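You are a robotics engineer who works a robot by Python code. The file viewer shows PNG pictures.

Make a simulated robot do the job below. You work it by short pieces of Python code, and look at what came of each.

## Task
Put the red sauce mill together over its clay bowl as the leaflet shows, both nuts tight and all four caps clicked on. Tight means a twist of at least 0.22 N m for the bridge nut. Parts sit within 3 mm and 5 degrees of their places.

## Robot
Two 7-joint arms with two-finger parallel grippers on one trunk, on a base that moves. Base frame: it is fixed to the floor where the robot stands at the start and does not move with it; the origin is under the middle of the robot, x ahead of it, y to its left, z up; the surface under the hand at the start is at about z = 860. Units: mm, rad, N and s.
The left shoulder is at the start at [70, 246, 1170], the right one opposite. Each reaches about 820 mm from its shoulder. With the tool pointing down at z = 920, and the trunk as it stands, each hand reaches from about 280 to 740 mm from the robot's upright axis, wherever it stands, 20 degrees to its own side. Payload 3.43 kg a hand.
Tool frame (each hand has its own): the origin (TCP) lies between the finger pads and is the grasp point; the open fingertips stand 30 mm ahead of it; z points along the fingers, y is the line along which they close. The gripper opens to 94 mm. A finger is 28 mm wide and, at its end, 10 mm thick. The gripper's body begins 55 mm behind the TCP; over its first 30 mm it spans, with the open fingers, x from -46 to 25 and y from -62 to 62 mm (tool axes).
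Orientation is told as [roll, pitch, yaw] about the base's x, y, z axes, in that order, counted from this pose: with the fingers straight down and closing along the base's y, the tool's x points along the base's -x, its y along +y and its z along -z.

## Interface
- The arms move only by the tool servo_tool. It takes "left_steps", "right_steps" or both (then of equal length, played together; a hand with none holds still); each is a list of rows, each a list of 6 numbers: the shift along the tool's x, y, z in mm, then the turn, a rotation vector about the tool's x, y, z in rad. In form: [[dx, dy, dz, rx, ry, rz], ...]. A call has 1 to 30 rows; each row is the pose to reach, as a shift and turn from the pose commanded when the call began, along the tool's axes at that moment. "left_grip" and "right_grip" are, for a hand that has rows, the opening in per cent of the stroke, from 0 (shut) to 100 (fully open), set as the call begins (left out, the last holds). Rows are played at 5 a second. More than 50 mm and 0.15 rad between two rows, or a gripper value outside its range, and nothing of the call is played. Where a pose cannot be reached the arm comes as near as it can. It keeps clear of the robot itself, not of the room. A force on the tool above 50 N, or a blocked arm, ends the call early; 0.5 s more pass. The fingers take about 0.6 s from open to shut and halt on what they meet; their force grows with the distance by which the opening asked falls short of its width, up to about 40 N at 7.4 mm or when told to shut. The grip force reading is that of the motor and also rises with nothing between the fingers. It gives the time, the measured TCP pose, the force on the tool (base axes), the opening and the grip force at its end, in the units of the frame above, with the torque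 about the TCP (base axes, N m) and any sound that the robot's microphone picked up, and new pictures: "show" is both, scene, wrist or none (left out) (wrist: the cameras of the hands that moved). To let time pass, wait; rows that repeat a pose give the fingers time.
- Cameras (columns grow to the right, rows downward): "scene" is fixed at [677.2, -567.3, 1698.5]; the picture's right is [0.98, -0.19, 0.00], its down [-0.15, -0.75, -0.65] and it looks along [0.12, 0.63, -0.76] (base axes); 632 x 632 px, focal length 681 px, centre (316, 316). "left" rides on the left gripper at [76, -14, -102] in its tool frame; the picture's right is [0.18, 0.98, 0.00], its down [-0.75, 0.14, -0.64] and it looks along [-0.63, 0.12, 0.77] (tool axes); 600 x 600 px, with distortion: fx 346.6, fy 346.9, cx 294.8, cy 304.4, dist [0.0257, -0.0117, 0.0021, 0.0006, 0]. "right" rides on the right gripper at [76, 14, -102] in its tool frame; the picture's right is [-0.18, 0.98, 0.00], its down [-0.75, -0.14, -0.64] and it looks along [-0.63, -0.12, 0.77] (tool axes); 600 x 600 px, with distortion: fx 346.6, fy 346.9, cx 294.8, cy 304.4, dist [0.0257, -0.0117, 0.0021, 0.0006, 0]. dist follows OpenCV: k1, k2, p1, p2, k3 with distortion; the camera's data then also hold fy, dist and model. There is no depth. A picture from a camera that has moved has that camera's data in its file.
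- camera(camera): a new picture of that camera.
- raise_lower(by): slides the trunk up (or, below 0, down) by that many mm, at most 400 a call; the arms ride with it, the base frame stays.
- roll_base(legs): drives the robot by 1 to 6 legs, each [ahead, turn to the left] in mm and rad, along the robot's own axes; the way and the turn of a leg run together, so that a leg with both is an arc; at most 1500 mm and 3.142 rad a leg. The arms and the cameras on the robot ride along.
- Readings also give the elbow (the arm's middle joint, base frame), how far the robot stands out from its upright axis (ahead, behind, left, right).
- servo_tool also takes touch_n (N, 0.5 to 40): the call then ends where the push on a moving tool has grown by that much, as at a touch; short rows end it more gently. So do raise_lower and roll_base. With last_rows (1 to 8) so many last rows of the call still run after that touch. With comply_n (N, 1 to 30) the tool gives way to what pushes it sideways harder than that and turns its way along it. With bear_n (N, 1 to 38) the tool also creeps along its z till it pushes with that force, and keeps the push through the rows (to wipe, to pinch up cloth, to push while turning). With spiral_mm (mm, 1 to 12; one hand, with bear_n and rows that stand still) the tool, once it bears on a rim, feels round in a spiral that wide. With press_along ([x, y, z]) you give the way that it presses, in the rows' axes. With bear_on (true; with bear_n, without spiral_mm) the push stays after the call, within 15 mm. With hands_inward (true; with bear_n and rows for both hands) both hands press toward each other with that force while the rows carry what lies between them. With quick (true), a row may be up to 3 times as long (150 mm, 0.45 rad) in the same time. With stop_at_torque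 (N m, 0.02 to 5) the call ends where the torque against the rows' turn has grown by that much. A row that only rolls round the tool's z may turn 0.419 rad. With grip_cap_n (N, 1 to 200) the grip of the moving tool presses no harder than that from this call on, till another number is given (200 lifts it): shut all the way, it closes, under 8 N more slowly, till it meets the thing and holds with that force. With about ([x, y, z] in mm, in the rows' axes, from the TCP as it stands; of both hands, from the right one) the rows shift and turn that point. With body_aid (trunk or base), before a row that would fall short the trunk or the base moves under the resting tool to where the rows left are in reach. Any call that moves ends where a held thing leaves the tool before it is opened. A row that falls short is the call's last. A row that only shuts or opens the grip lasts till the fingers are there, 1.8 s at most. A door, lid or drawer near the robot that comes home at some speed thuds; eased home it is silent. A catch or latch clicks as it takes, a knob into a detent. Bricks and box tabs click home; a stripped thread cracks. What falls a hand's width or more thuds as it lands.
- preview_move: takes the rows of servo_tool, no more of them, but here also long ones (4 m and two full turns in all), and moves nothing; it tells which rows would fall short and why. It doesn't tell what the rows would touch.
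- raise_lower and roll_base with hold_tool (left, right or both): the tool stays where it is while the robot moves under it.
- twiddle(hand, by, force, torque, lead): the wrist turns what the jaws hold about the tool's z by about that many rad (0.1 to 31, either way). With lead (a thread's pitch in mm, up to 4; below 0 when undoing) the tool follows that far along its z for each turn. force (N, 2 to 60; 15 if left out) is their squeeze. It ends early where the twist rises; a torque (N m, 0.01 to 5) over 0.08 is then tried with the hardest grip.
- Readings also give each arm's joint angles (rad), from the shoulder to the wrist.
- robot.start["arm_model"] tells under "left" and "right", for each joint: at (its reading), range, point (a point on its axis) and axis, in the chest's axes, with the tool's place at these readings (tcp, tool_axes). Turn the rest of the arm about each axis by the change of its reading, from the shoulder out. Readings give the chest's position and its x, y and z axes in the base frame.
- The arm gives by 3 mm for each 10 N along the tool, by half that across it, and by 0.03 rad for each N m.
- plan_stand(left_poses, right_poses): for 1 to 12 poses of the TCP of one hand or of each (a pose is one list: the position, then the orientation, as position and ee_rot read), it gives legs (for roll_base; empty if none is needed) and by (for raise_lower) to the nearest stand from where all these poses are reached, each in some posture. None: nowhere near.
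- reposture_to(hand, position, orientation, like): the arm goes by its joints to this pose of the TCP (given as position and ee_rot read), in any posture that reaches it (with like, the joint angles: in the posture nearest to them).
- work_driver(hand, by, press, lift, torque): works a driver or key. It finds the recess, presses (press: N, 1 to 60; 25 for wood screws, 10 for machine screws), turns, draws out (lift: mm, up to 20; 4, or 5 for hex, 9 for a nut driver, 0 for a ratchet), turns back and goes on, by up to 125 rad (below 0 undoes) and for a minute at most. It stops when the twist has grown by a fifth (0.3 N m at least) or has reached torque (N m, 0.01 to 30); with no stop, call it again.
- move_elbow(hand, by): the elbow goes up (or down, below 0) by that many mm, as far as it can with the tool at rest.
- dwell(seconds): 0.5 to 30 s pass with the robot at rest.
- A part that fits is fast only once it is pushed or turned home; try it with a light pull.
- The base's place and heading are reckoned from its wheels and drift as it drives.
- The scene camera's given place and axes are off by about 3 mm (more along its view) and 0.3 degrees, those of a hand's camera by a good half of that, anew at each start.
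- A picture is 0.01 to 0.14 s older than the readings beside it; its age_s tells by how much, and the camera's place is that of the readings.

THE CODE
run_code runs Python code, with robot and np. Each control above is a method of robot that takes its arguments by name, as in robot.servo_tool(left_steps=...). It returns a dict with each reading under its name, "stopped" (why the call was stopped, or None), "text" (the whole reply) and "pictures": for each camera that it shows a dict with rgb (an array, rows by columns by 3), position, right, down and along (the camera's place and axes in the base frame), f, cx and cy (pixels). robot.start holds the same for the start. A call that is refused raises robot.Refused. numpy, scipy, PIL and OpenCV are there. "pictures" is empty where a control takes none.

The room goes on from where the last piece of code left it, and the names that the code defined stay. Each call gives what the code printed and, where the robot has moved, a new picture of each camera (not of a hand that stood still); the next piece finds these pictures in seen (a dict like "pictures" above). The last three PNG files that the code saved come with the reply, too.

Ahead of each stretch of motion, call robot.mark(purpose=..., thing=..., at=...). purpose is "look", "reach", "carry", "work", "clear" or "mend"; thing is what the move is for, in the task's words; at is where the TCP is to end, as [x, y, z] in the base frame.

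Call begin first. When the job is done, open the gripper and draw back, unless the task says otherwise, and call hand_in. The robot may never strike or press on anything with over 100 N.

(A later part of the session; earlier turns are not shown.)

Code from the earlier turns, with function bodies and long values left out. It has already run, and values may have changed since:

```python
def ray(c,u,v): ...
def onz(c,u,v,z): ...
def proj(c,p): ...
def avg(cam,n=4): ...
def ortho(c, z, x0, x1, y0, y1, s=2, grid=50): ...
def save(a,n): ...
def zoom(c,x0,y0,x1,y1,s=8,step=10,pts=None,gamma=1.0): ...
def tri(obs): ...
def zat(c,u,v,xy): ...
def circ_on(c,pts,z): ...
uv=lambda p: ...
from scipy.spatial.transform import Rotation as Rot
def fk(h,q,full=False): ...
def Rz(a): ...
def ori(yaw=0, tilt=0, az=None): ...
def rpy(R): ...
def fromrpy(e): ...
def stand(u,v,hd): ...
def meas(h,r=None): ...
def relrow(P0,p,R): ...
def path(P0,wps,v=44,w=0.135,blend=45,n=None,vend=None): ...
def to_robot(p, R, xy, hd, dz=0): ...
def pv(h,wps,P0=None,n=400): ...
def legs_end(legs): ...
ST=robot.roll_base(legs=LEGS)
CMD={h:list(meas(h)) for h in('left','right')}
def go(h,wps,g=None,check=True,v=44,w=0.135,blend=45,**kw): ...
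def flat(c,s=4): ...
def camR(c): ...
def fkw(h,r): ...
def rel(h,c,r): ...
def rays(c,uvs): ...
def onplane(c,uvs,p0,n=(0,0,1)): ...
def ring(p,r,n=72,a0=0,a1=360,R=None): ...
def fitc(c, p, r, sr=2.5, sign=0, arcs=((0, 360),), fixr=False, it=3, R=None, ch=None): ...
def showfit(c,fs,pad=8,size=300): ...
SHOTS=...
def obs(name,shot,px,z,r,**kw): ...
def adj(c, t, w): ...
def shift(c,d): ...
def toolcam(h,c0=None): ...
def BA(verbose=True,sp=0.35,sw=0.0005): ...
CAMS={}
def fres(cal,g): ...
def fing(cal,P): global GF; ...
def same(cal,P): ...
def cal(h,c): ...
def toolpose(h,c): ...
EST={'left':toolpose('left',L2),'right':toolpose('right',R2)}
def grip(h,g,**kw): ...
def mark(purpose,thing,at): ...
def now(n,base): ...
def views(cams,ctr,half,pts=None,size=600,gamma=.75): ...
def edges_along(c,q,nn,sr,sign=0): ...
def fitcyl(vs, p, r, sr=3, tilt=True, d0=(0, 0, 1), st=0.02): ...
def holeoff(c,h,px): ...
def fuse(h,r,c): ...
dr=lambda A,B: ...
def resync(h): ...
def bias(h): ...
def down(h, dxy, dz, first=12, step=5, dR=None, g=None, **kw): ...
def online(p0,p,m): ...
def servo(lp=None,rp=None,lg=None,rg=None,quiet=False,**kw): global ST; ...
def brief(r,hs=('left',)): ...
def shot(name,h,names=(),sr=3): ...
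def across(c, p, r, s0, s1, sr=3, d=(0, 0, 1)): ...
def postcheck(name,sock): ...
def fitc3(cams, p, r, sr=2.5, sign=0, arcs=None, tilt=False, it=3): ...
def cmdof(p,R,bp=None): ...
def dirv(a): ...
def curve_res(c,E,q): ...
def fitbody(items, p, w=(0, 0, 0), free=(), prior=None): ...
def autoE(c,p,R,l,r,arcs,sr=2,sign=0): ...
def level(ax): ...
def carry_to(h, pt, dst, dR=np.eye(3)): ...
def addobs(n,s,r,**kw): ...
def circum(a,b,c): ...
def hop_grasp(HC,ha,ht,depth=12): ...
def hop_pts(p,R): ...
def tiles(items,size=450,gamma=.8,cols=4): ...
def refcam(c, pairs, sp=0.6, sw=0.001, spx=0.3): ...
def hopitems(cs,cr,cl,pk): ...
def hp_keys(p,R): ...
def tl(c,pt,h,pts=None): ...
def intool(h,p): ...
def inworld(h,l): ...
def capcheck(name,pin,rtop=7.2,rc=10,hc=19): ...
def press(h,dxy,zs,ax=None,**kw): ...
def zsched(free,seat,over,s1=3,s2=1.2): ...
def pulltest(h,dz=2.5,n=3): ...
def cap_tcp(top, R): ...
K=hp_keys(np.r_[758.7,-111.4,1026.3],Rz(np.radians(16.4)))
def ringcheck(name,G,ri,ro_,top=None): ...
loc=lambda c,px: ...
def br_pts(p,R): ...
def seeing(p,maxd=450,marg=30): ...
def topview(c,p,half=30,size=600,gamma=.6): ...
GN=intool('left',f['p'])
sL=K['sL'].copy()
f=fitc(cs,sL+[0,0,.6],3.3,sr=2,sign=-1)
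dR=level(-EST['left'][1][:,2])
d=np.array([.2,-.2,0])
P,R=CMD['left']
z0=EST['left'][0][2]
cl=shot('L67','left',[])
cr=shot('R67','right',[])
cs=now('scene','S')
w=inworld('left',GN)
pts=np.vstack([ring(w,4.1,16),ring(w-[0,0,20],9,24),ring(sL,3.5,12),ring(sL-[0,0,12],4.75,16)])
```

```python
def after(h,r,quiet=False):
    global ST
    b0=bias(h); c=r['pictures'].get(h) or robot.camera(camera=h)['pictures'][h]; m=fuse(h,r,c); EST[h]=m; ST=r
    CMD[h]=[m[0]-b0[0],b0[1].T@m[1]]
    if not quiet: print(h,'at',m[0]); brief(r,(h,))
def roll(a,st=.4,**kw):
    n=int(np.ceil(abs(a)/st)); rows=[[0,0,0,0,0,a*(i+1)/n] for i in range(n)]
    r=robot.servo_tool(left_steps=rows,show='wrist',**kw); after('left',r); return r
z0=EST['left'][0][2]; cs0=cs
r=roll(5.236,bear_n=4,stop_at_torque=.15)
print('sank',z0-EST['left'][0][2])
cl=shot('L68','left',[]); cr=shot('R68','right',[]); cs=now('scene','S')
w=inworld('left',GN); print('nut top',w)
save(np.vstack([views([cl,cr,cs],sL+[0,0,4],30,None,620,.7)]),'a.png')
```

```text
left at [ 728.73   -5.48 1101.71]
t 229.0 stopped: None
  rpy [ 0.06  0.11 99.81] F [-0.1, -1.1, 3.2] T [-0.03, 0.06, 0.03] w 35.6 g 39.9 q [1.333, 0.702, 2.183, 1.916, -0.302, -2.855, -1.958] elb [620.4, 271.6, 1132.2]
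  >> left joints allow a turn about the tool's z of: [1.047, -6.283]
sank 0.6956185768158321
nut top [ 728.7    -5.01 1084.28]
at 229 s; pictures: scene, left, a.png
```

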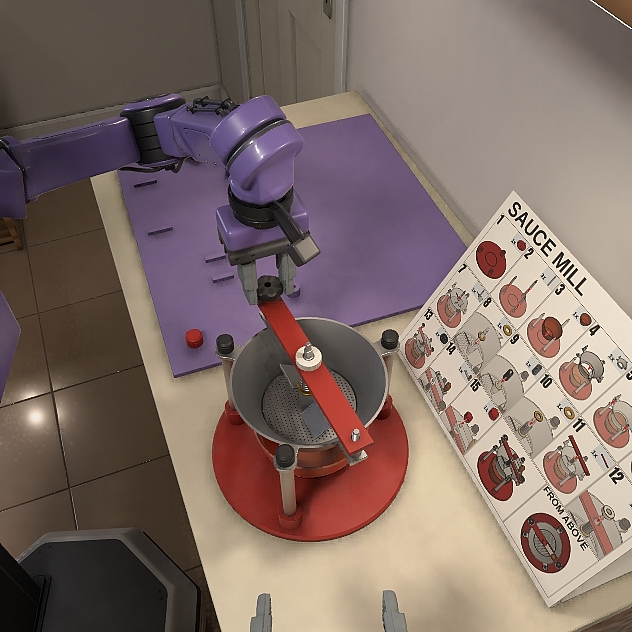

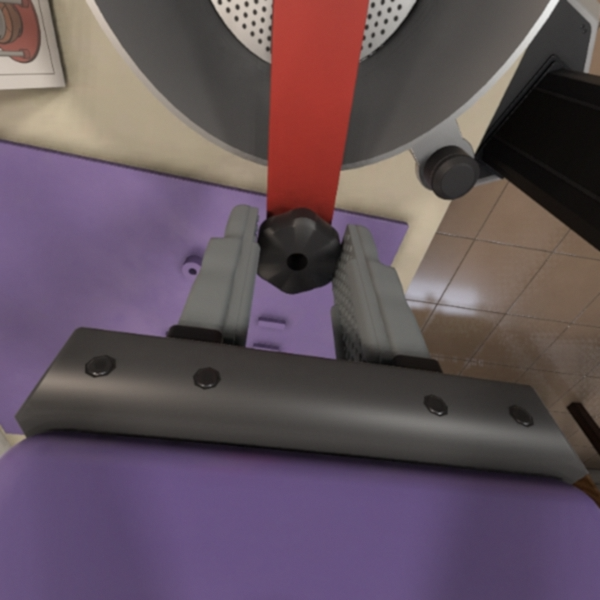

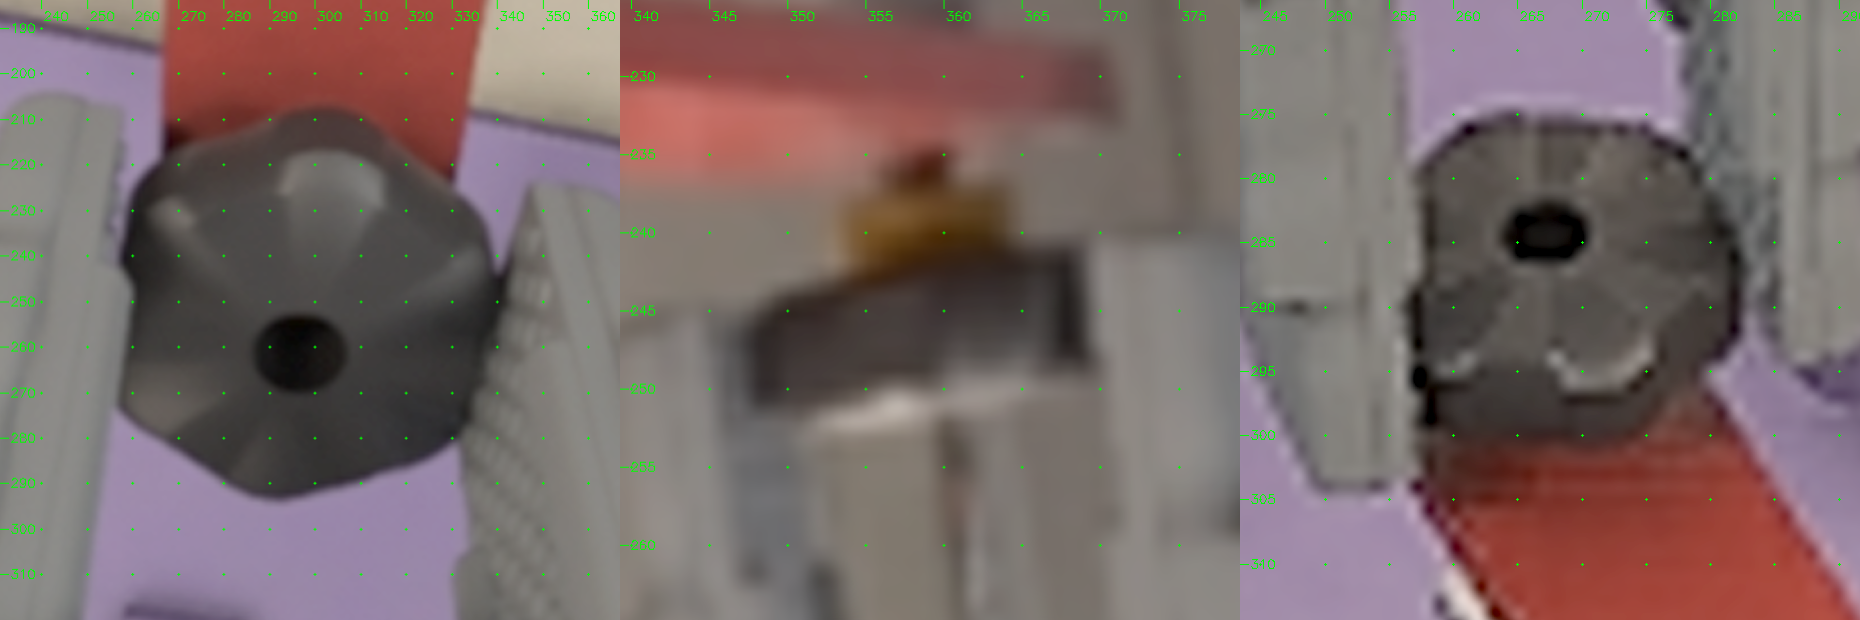

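```python
z0=EST['left'][0][2]
r=robot.twiddle(hand='left',by=31,force=15,torque=.3,lead=1.25); after('left',r)
print(r['text'])
print('sank',z0-EST['left'][0][2])
cl=shot('L69','left',[]); cr=shot('R69','right',[]); cs=now('scene','S')
save(np.vstack([views([cl,cr,cs],sL+[0,0,4],30,None,620,.7)]),'a.png')
save(views([cr,cs],np.array([758,-111,1060.]),135,None,900,.7),'b.png')
```

```text
left at [ 727.72   -4.62 1097.12]
t 291.5 stopped: None
  rpy [-0.34 -0.97 60.16] F [-0.3, -0.7, -0.8] T [0.0, 0.0, -0.02] w 55.5 g 0.1 q [1.569, 0.787, 1.909, 1.927, -0.539, -2.428, -3.012] elb [609.1, 289.2, 1182.0]
  >> fingers rolled: 16.406 | strokes: 6
t: 291.5
left_position: [727.2, -3.8, 1096.5]
left_ee_rot: [-0.006, -0.017, 1.05]
left_ft_force: [-0.3, -0.7, -0.8]
left_mean force: [-0.18, 0.16, -0.07]
left_wrist_torque: [0.0, 0.0, -0.02]
left_width: 55.5
left_grasp_force: 0.1
left_joint angles: [1.569, 0.787, 1.909, 1.927, -0.539, -2.428, -3.012]
left_elbow: [609.1, 289.2, 1182.0]
right_position: [716.6, -416.6, 1112.8]
right_ee_rot: [-0.006, -0.956, 1.404]
right_ft_force: [-0.5, 0.7, -0.2]
right_mean force: [-0.19, -0.1, 0.0]
right_wrist_torque: [0.0, -0.01, -0.01]
right_width: 93.9
right_grasp_force: 0.0
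right_joint angles: [2.443, 1.173, 0.656, 1.716, 0.061, -1.375, -1.042]
right_elbow: [358.3, -620.9, 1254.1]
trunk travel left (down, up): [-754.0, 86.0]
robot x, y, heading: [259.2, -99.1, -0.137]
stands out: [559.0, 272.0, 504.0, 579.0]
chest position: [259.9, -97.2, 1171.0]
chest axes: [[0.9904, -0.138, -0.0002], [0.138, 0.9904, 0.0001], [0.0002, -0.0001, 1.0]]
fingers rolled: 16.406
strokes: 6
sank 4.594590579702981
at 292 s; pictures: scene, left, a.png, b.png
```

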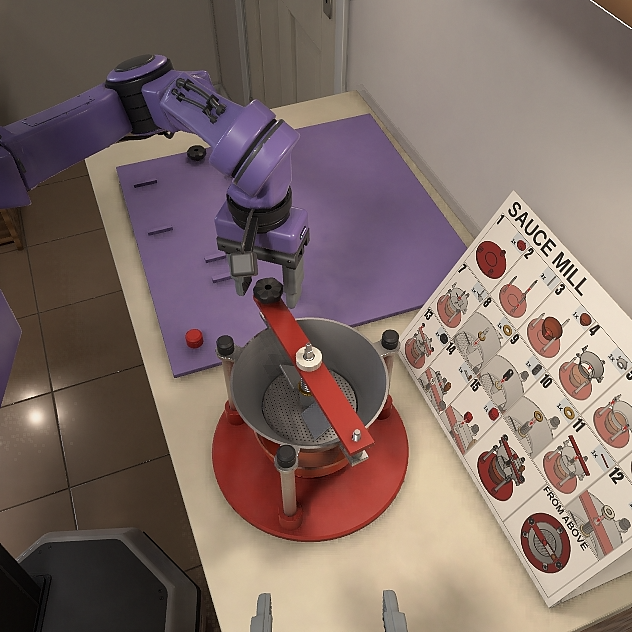

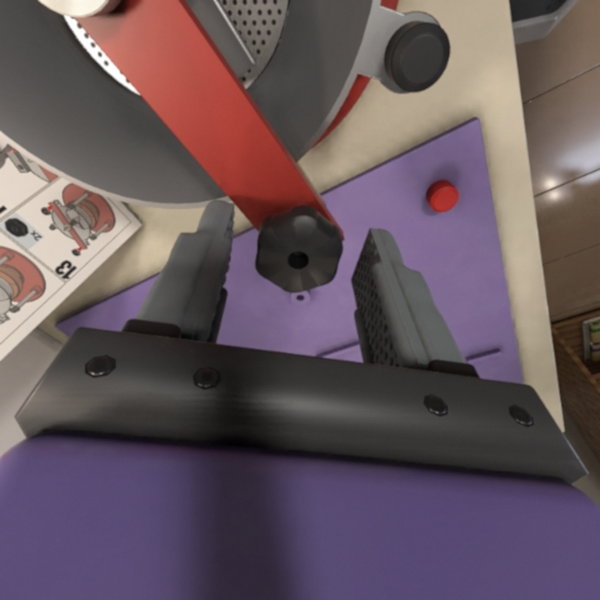

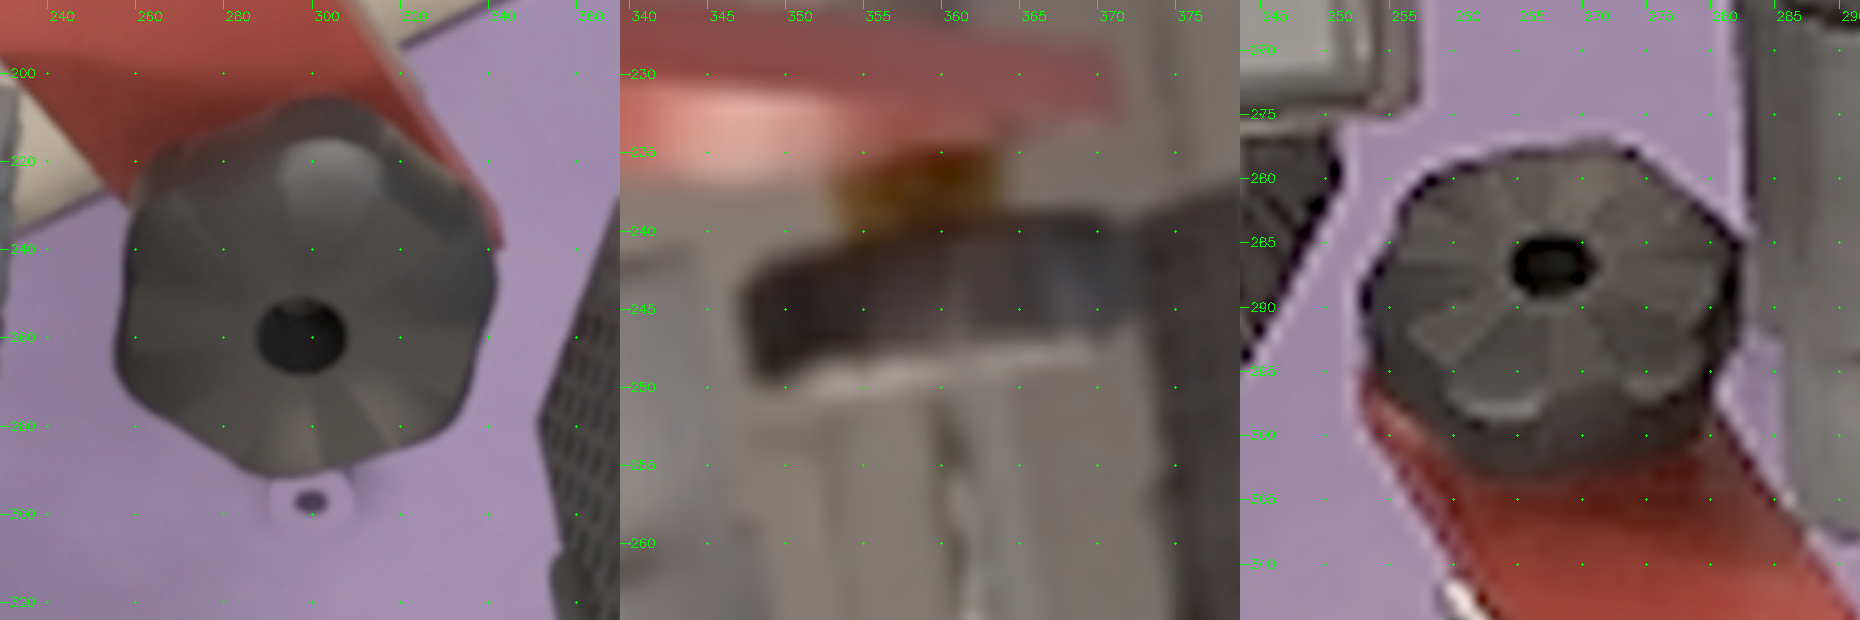

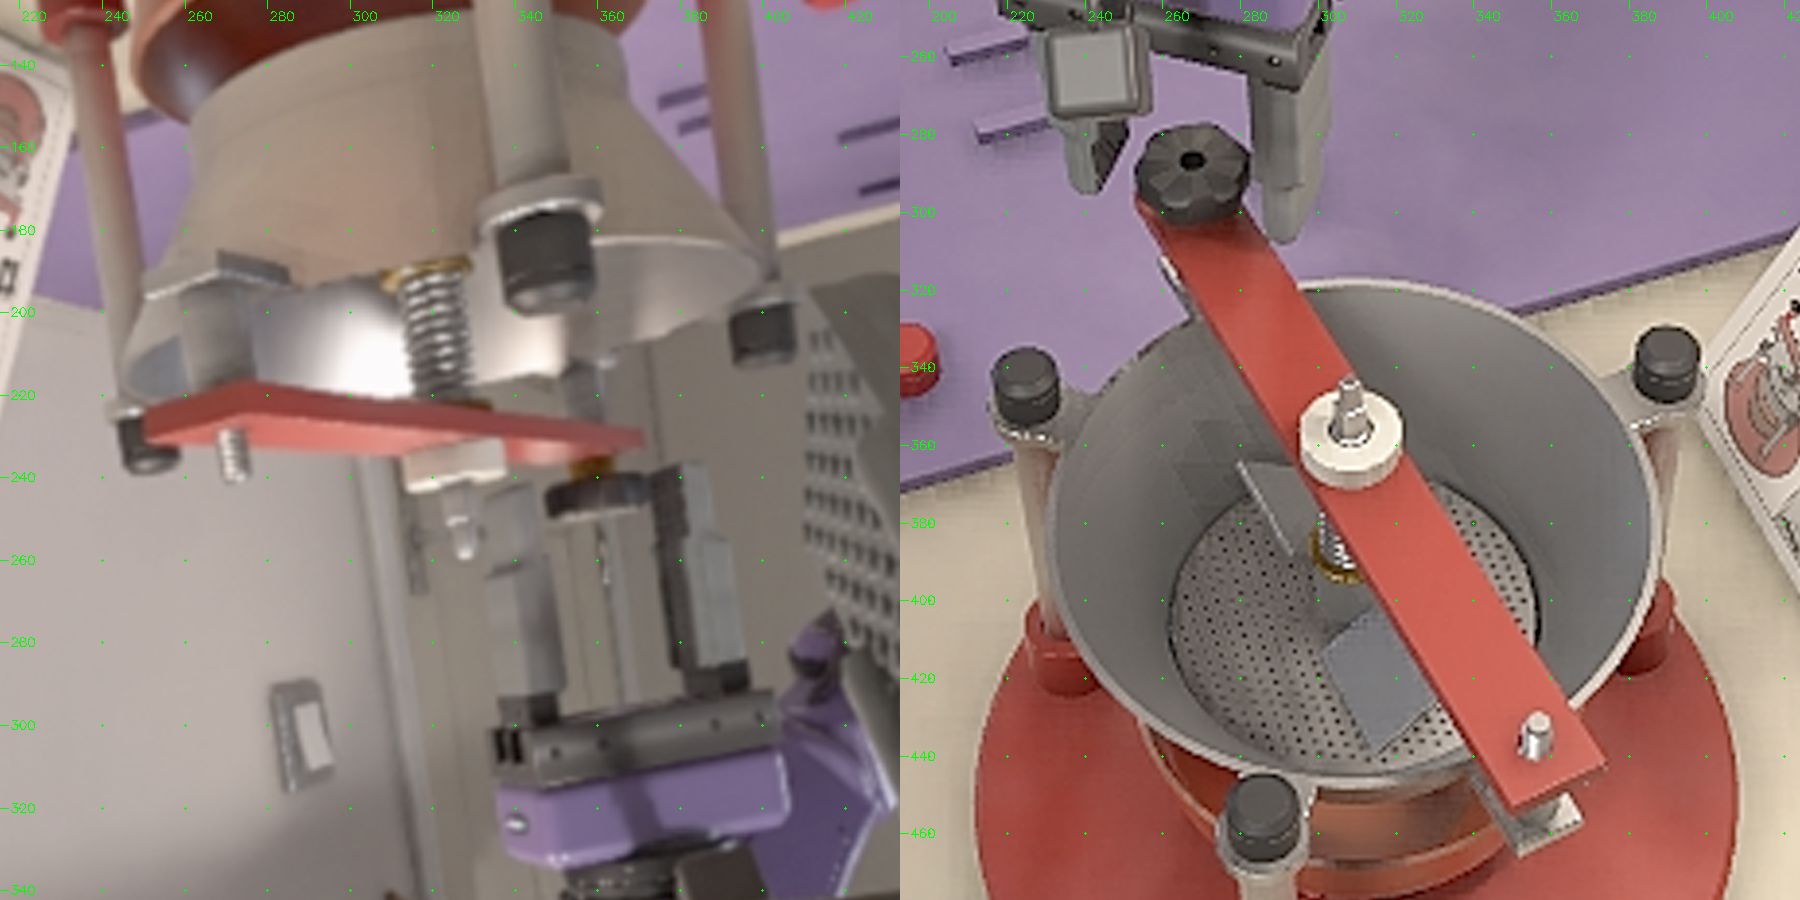

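```python
z0=EST['left'][0][2]
r=robot.twiddle(hand='left',by=16,force=15,torque=.3,lead=1.25); after('left',r)
print('sank',z0-EST['left'][0][2])
cl=shot('L70','left',[]); cr=shot('R70','right',[]); cs=now('scene','S')
save(np.vstack([views([cl,cr,cs],sL+[0,0,4],30,None,620,.7)]),'a.png')
save(views([cr,cs],np.array([758,-111,1060.]),135,None,900,.7),'b.png')
```

```text
left at [ 728.2    -4.3  1096.22]
t 325.1 stopped: it has come off its thread and is still held
  rpy [   0.17    0.57 -130.52] F [-1.0, 1.3, 0.4] T [0.04, -0.08, -0.04] w 36.3 g 12.2 q [2.374, 0.716, 0.993, 1.923, -0.522, -1.679, -0.646] elb [558.8, 284.7, 1330.9]
  >> fingers rolled: 3.979 | strokes: 4 | stopped: it has come off its thread and is still held
sank 0.8965810595623225
at 325 s; pictures: scene, left, a.png, b.png
```

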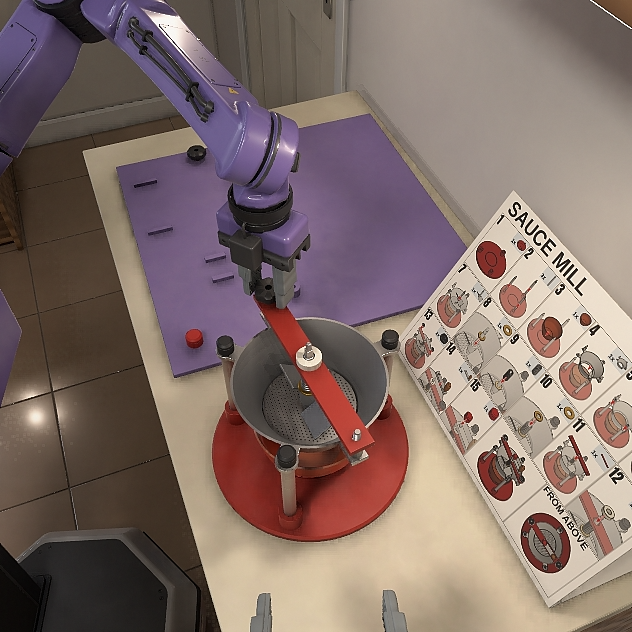

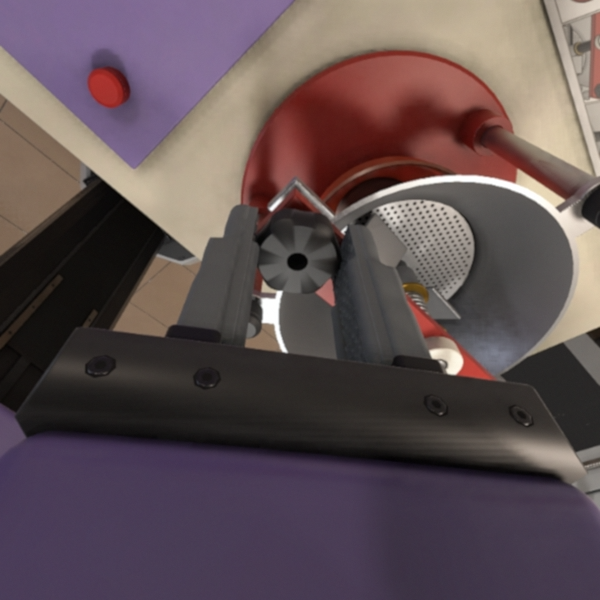

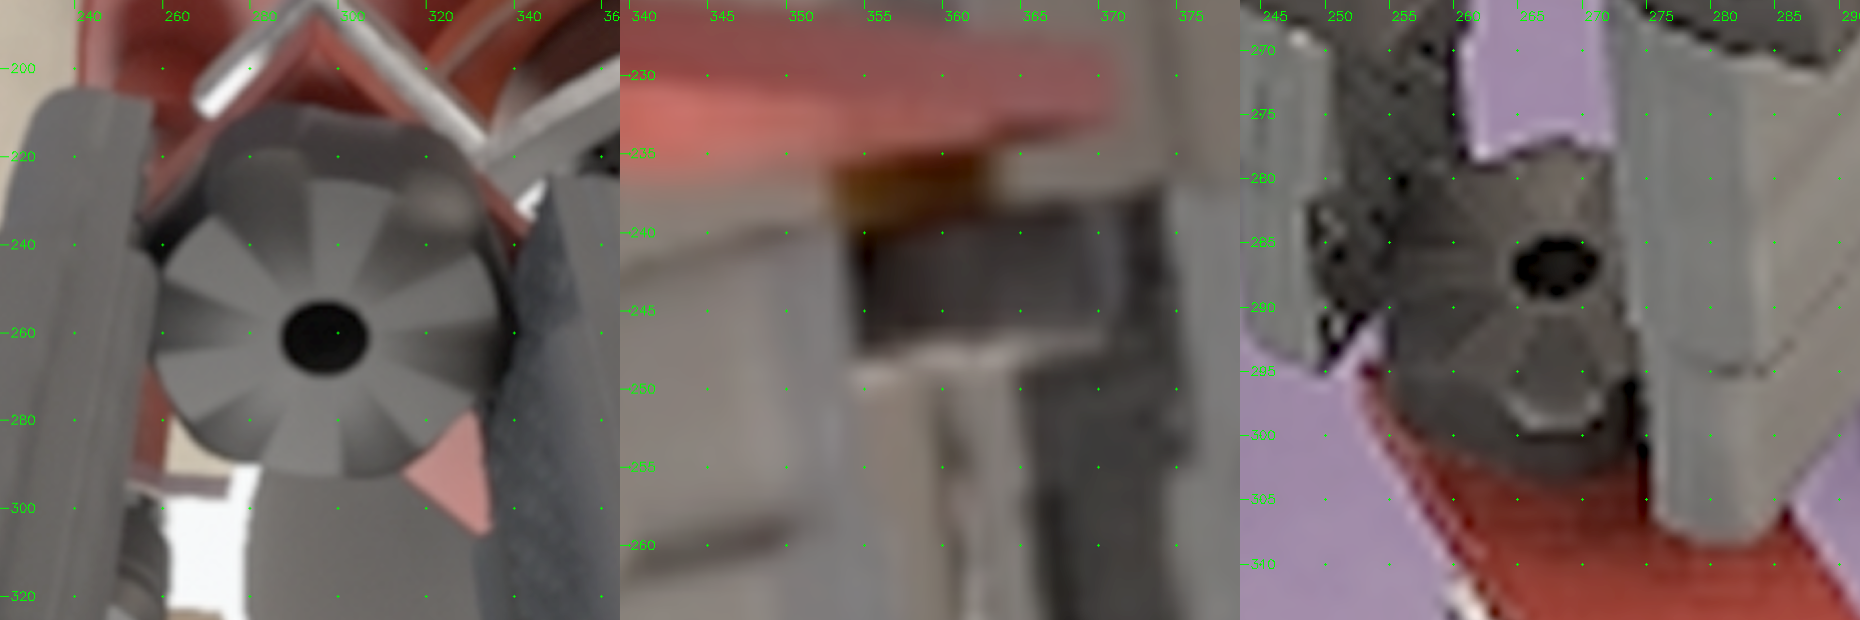

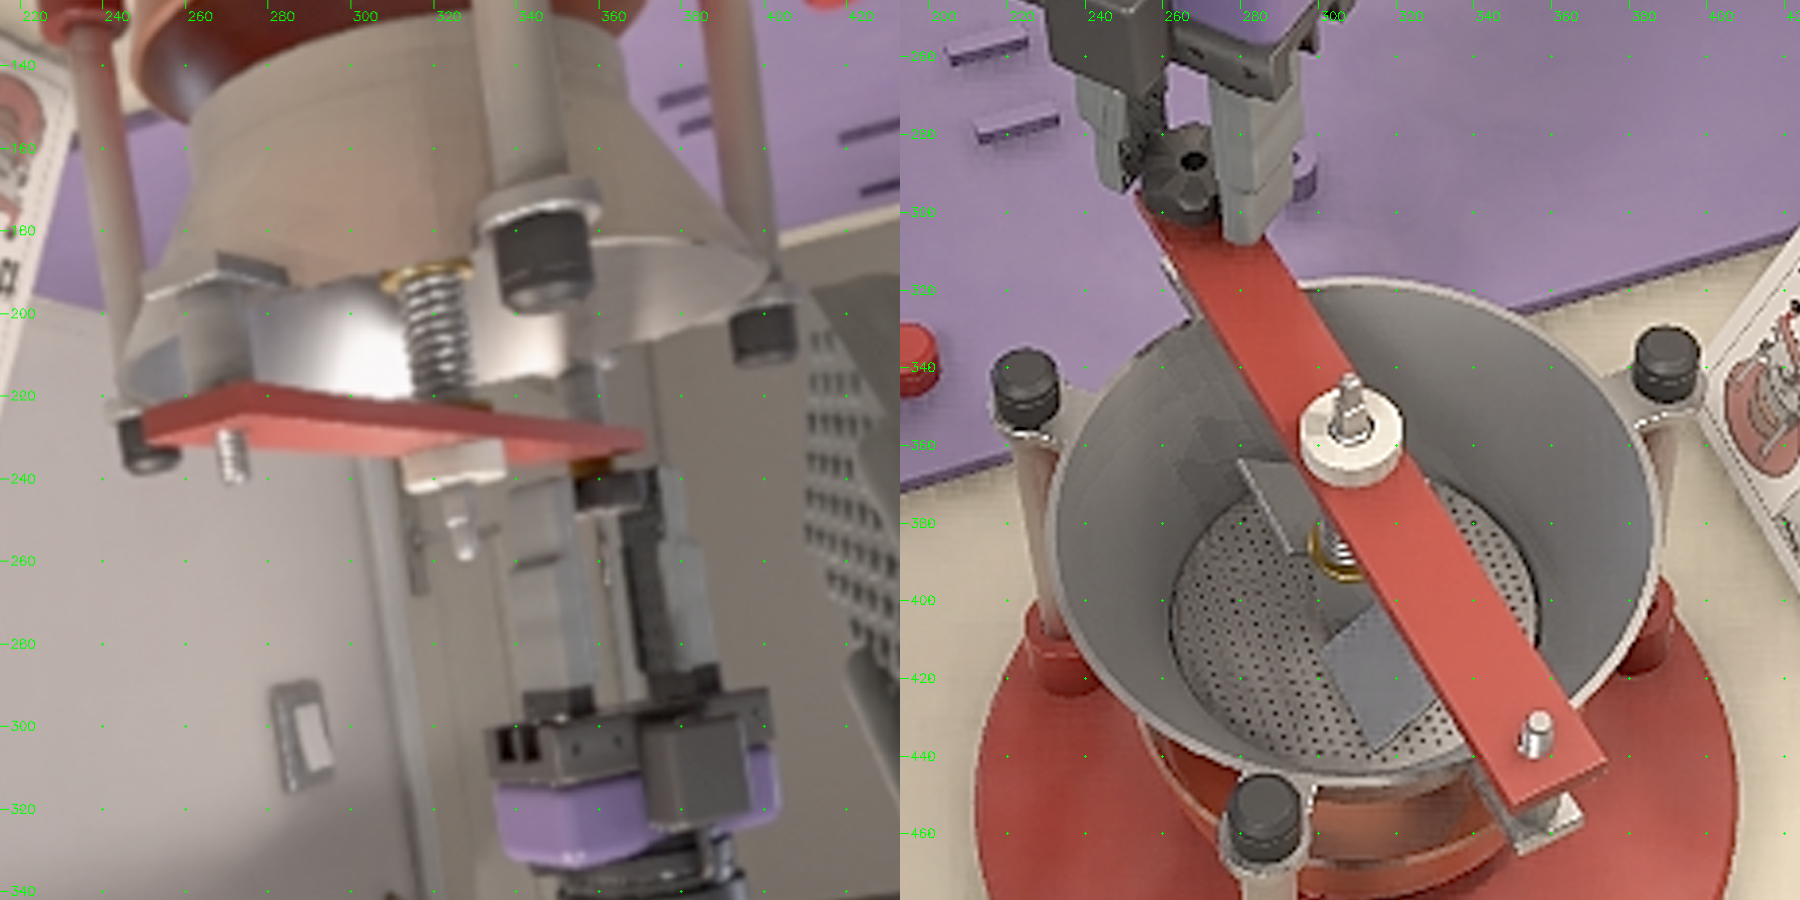

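```python
print(r['text'])
for nm in('L67','L68','L69','L70'):
    c=CAMS[nm]; P,R=toolpose('left',SHOTS[nm][1]); 
    f=fitc(c,P+R@[0,0,17.4],4.1,sr=3,sign=1); print(nm,P,f['p'],f['r'],f['rms'])
save(np.vstack([views([CAMS[n] for n in ('R63','R68','R69','R70')],sL+[0,0,-8],32,None,470,.7),views([CAMS[n] for n in ('R63','R68','R69','R70')],K['sR']+[0,0,-18],32,None,470,.7)]),'a.png')
```

```text
t: 325.1
left_position: [727.7, -3.7, 1096.0]
left_ee_rot: [0.003, 0.01, -2.278]
left_ft_force: [-1.0, 1.3, 0.4]
left_wrist_torque: [0.04, -0.08, -0.04]
left_width: 36.3
left_grasp_force: 12.2
left_joint angles: [2.374, 0.716, 0.993, 1.923, -0.522, -1.679, -0.646]
left_elbow: [558.8, 284.7, 1330.9]
right_position: [716.5, -416.5, 1112.9]
right_ee_rot: [-0.006, -0.956, 1.404]
right_ft_force: [0.4, 0.4, 1.2]
right_wrist_torque: [-0.05, 0.02, 0.0]
right_width: 93.9
right_grasp_force: 0.0
right_joint angles: [2.443, 1.173, 0.656, 1.716, 0.061, -1.375, -1.042]
right_elbow: [358.3, -620.9, 1254.1]
trunk travel left (down, up): [-751.0, 89.0]
robot x, y, heading: [259.2, -99.1, -0.137]
stands out: [559.0, 272.0, 493.0, 579.0]
chest position: [259.8, -97.1, 1171.0]
chest axes: [[0.9904, -0.138, 0.0], [0.138, 0.9904, 0.0], [0.0, 0.0, 1.0]]
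fingers rolled: 3.979
strokes: 4
stopped: it has come off its thread and is still held
L67 [ 727.73   -4.08 1102.41] [ 728.1    -3.8  1085.01] 4.253644456234481 0.10495451330069312
L68 [ 728.73   -5.48 1101.71] [ 728.68   -4.97 1084.31] 4.245048422818118 0.1018372926939941
L69 [ 727.72   -4.62 1097.12] [ 727.61   -4.63 1079.72] 4.29870083008497 0.10693417231097642
L70 [ 728.2    -4.3  1096.22] [ 728.03   -4.58 1078.82] 4.184093877740276 0.009019675826620872
at 325 s; pictures: a.png
```

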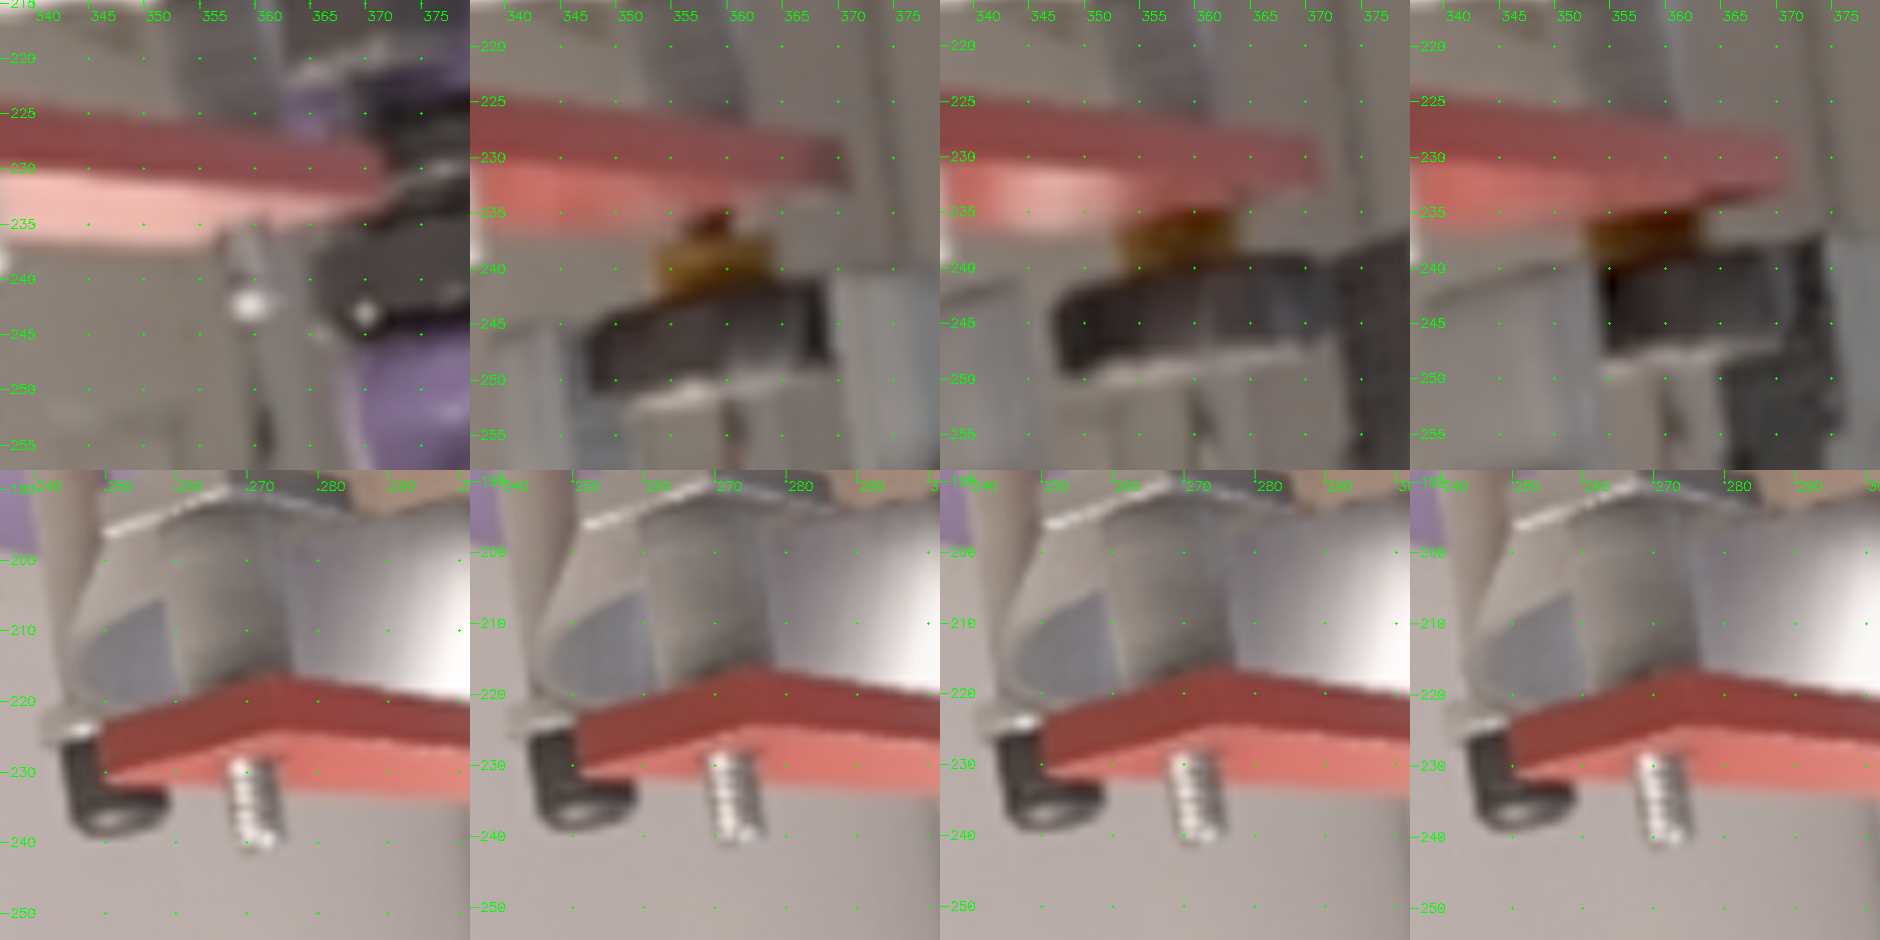

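```python
def yawof(h='left'): R=EST[h][1]; return np.degrees(np.arctan2(-R[1,0],-R[0,0]))
y0=yawof(); z0=EST['left'][0][2]
rows=[[0,0,0,0,0,0]]*2+[[0,0,.04*(i+1)*.2,0,0,.04*(i+1)] for i in range(28)]
r=robot.servo_tool(left_steps=rows,left_grip=0,grip_cap_n=200,stop_at_torque=.27,show='wrist'); after('left',r)
print('turned',y0-yawof(),'sank',z0-EST['left'][0][2])
cl=shot('L71','left',[]); cr=shot('R71','right',[]); cs=now('scene','S')
save(np.vstack([views([CAMS['L70'],cl,cs],sL+[0,0,4],30,None,620,.7)]),'a.png')
```

```text
left at [ 729.5    -4.65 1095.54]
t 326.6 stopped: stopped in row 5 (left hand): the torque grew by the amount asked; the commanded pose is now the measured one
  rpy [   0.11    0.63 -132.58] F [0.0, 0.9, 0.7] T [0.1, -0.03, 0.02] w 35.5 g 38.4 q [2.37, 0.716, 0.997, 1.92, -0.524, -1.681, -0.682] elb [561.5, 279.3, 1329.9]
  >> left joints allow a turn about the tool's z of: [3.142, -4.887] | heard: pop, pop, pop
turned 2.054945596656353 sank 0.6838749649787133
at 327 s; pictures: scene, a.png
```

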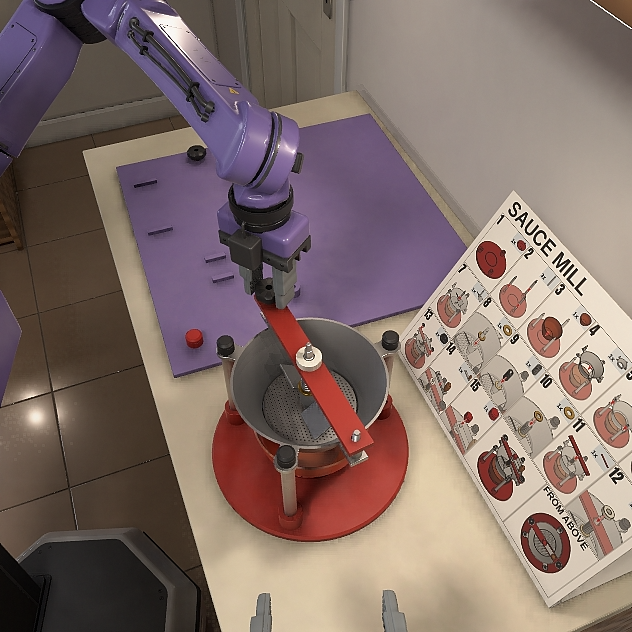

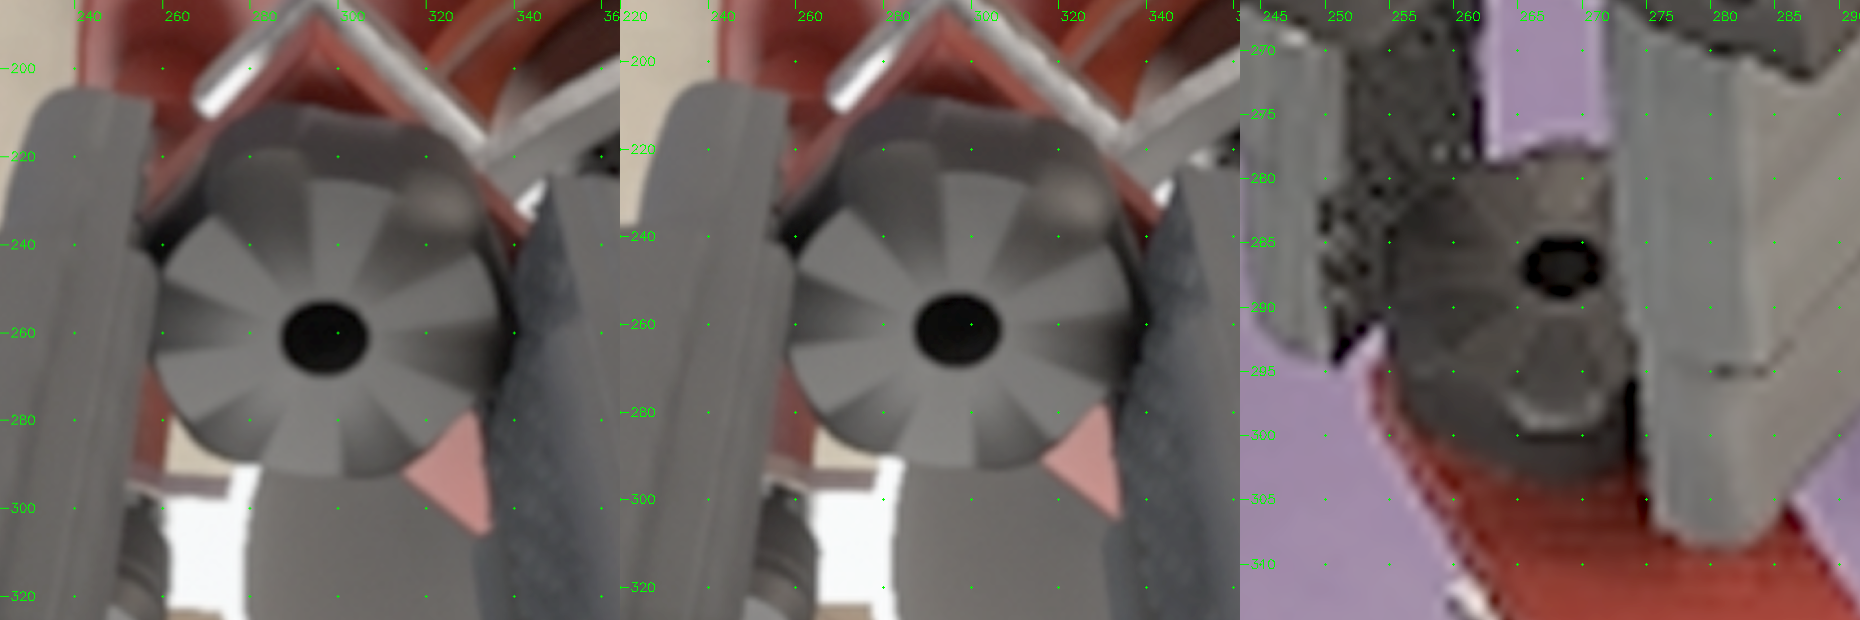

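```python
print(r['text'])
cS0=cs0  # scene before the turning
rows_=[]
for n in ('R63','R69','R70','R71'):
    c=CAMS[n]; rows_.append(np.hstack([views([c],K[k]+[0,0,8],24,None,400,.6) for k in 'ABC']+[views([c],K['C']*[1,1,0]+[0,0,905],34,None,400,.6)]))
save(np.vstack(rows_),'a.png')
save(np.vstack([np.hstack([views([c],K[k]+[0,0,8],24,None,450,.6) for k in 'ABC']+[views([c],K['C']*[1,1,0]+[0,0,900],34,None,450,.6)]) for c in (CAMS['S'],cS0,cs)]),'b.png')
```

```text
t: 326.6
left_position: [729.6, -4.9, 1095.6]
left_ee_rot: [0.002, 0.011, -2.314]
left_ft_force: [0.0, 0.9, 0.7]
left_wrist_torque: [0.1, -0.03, 0.02]
left_width: 35.5
left_grasp_force: 38.4
left_joint angles: [2.37, 0.716, 0.997, 1.92, -0.524, -1.681, -0.682]
left_elbow: [561.5, 279.3, 1329.9]
right_position: [716.3, -416.6, 1112.9]
right_ee_rot: [-0.006, -0.956, 1.405]
right_ft_force: [-0.2, 0.0, 0.5]
right_wrist_torque: [-0.01, 0.04, 0.0]
right_width: 93.9
right_grasp_force: 0.1
right_joint angles: [2.443, 1.173, 0.656, 1.716, 0.061, -1.375, -1.042]
right_elbow: [358.3, -624.2, 1250.5]
left joints allow a turn about the tool's z of: [3.142, -4.887]
trunk travel left (down, up): [-751.0, 89.0]
robot x, y, heading: [259.2, -99.1, -0.137]
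stands out: [558.0, 272.0, 493.0, 579.0]
chest position: [259.6, -97.2, 1171.0]
chest axes: [[0.9904, -0.138, 0.0001], [0.138, 0.9904, 0.0001], [-0.0001, -0.0001, 1.0]]
heard: pop, pop, pop
stopped in row 5 (left hand): the torque grew by the amount asked; the commanded pose is now the measured one
at 327 s; pictures: a.png, b.png
```

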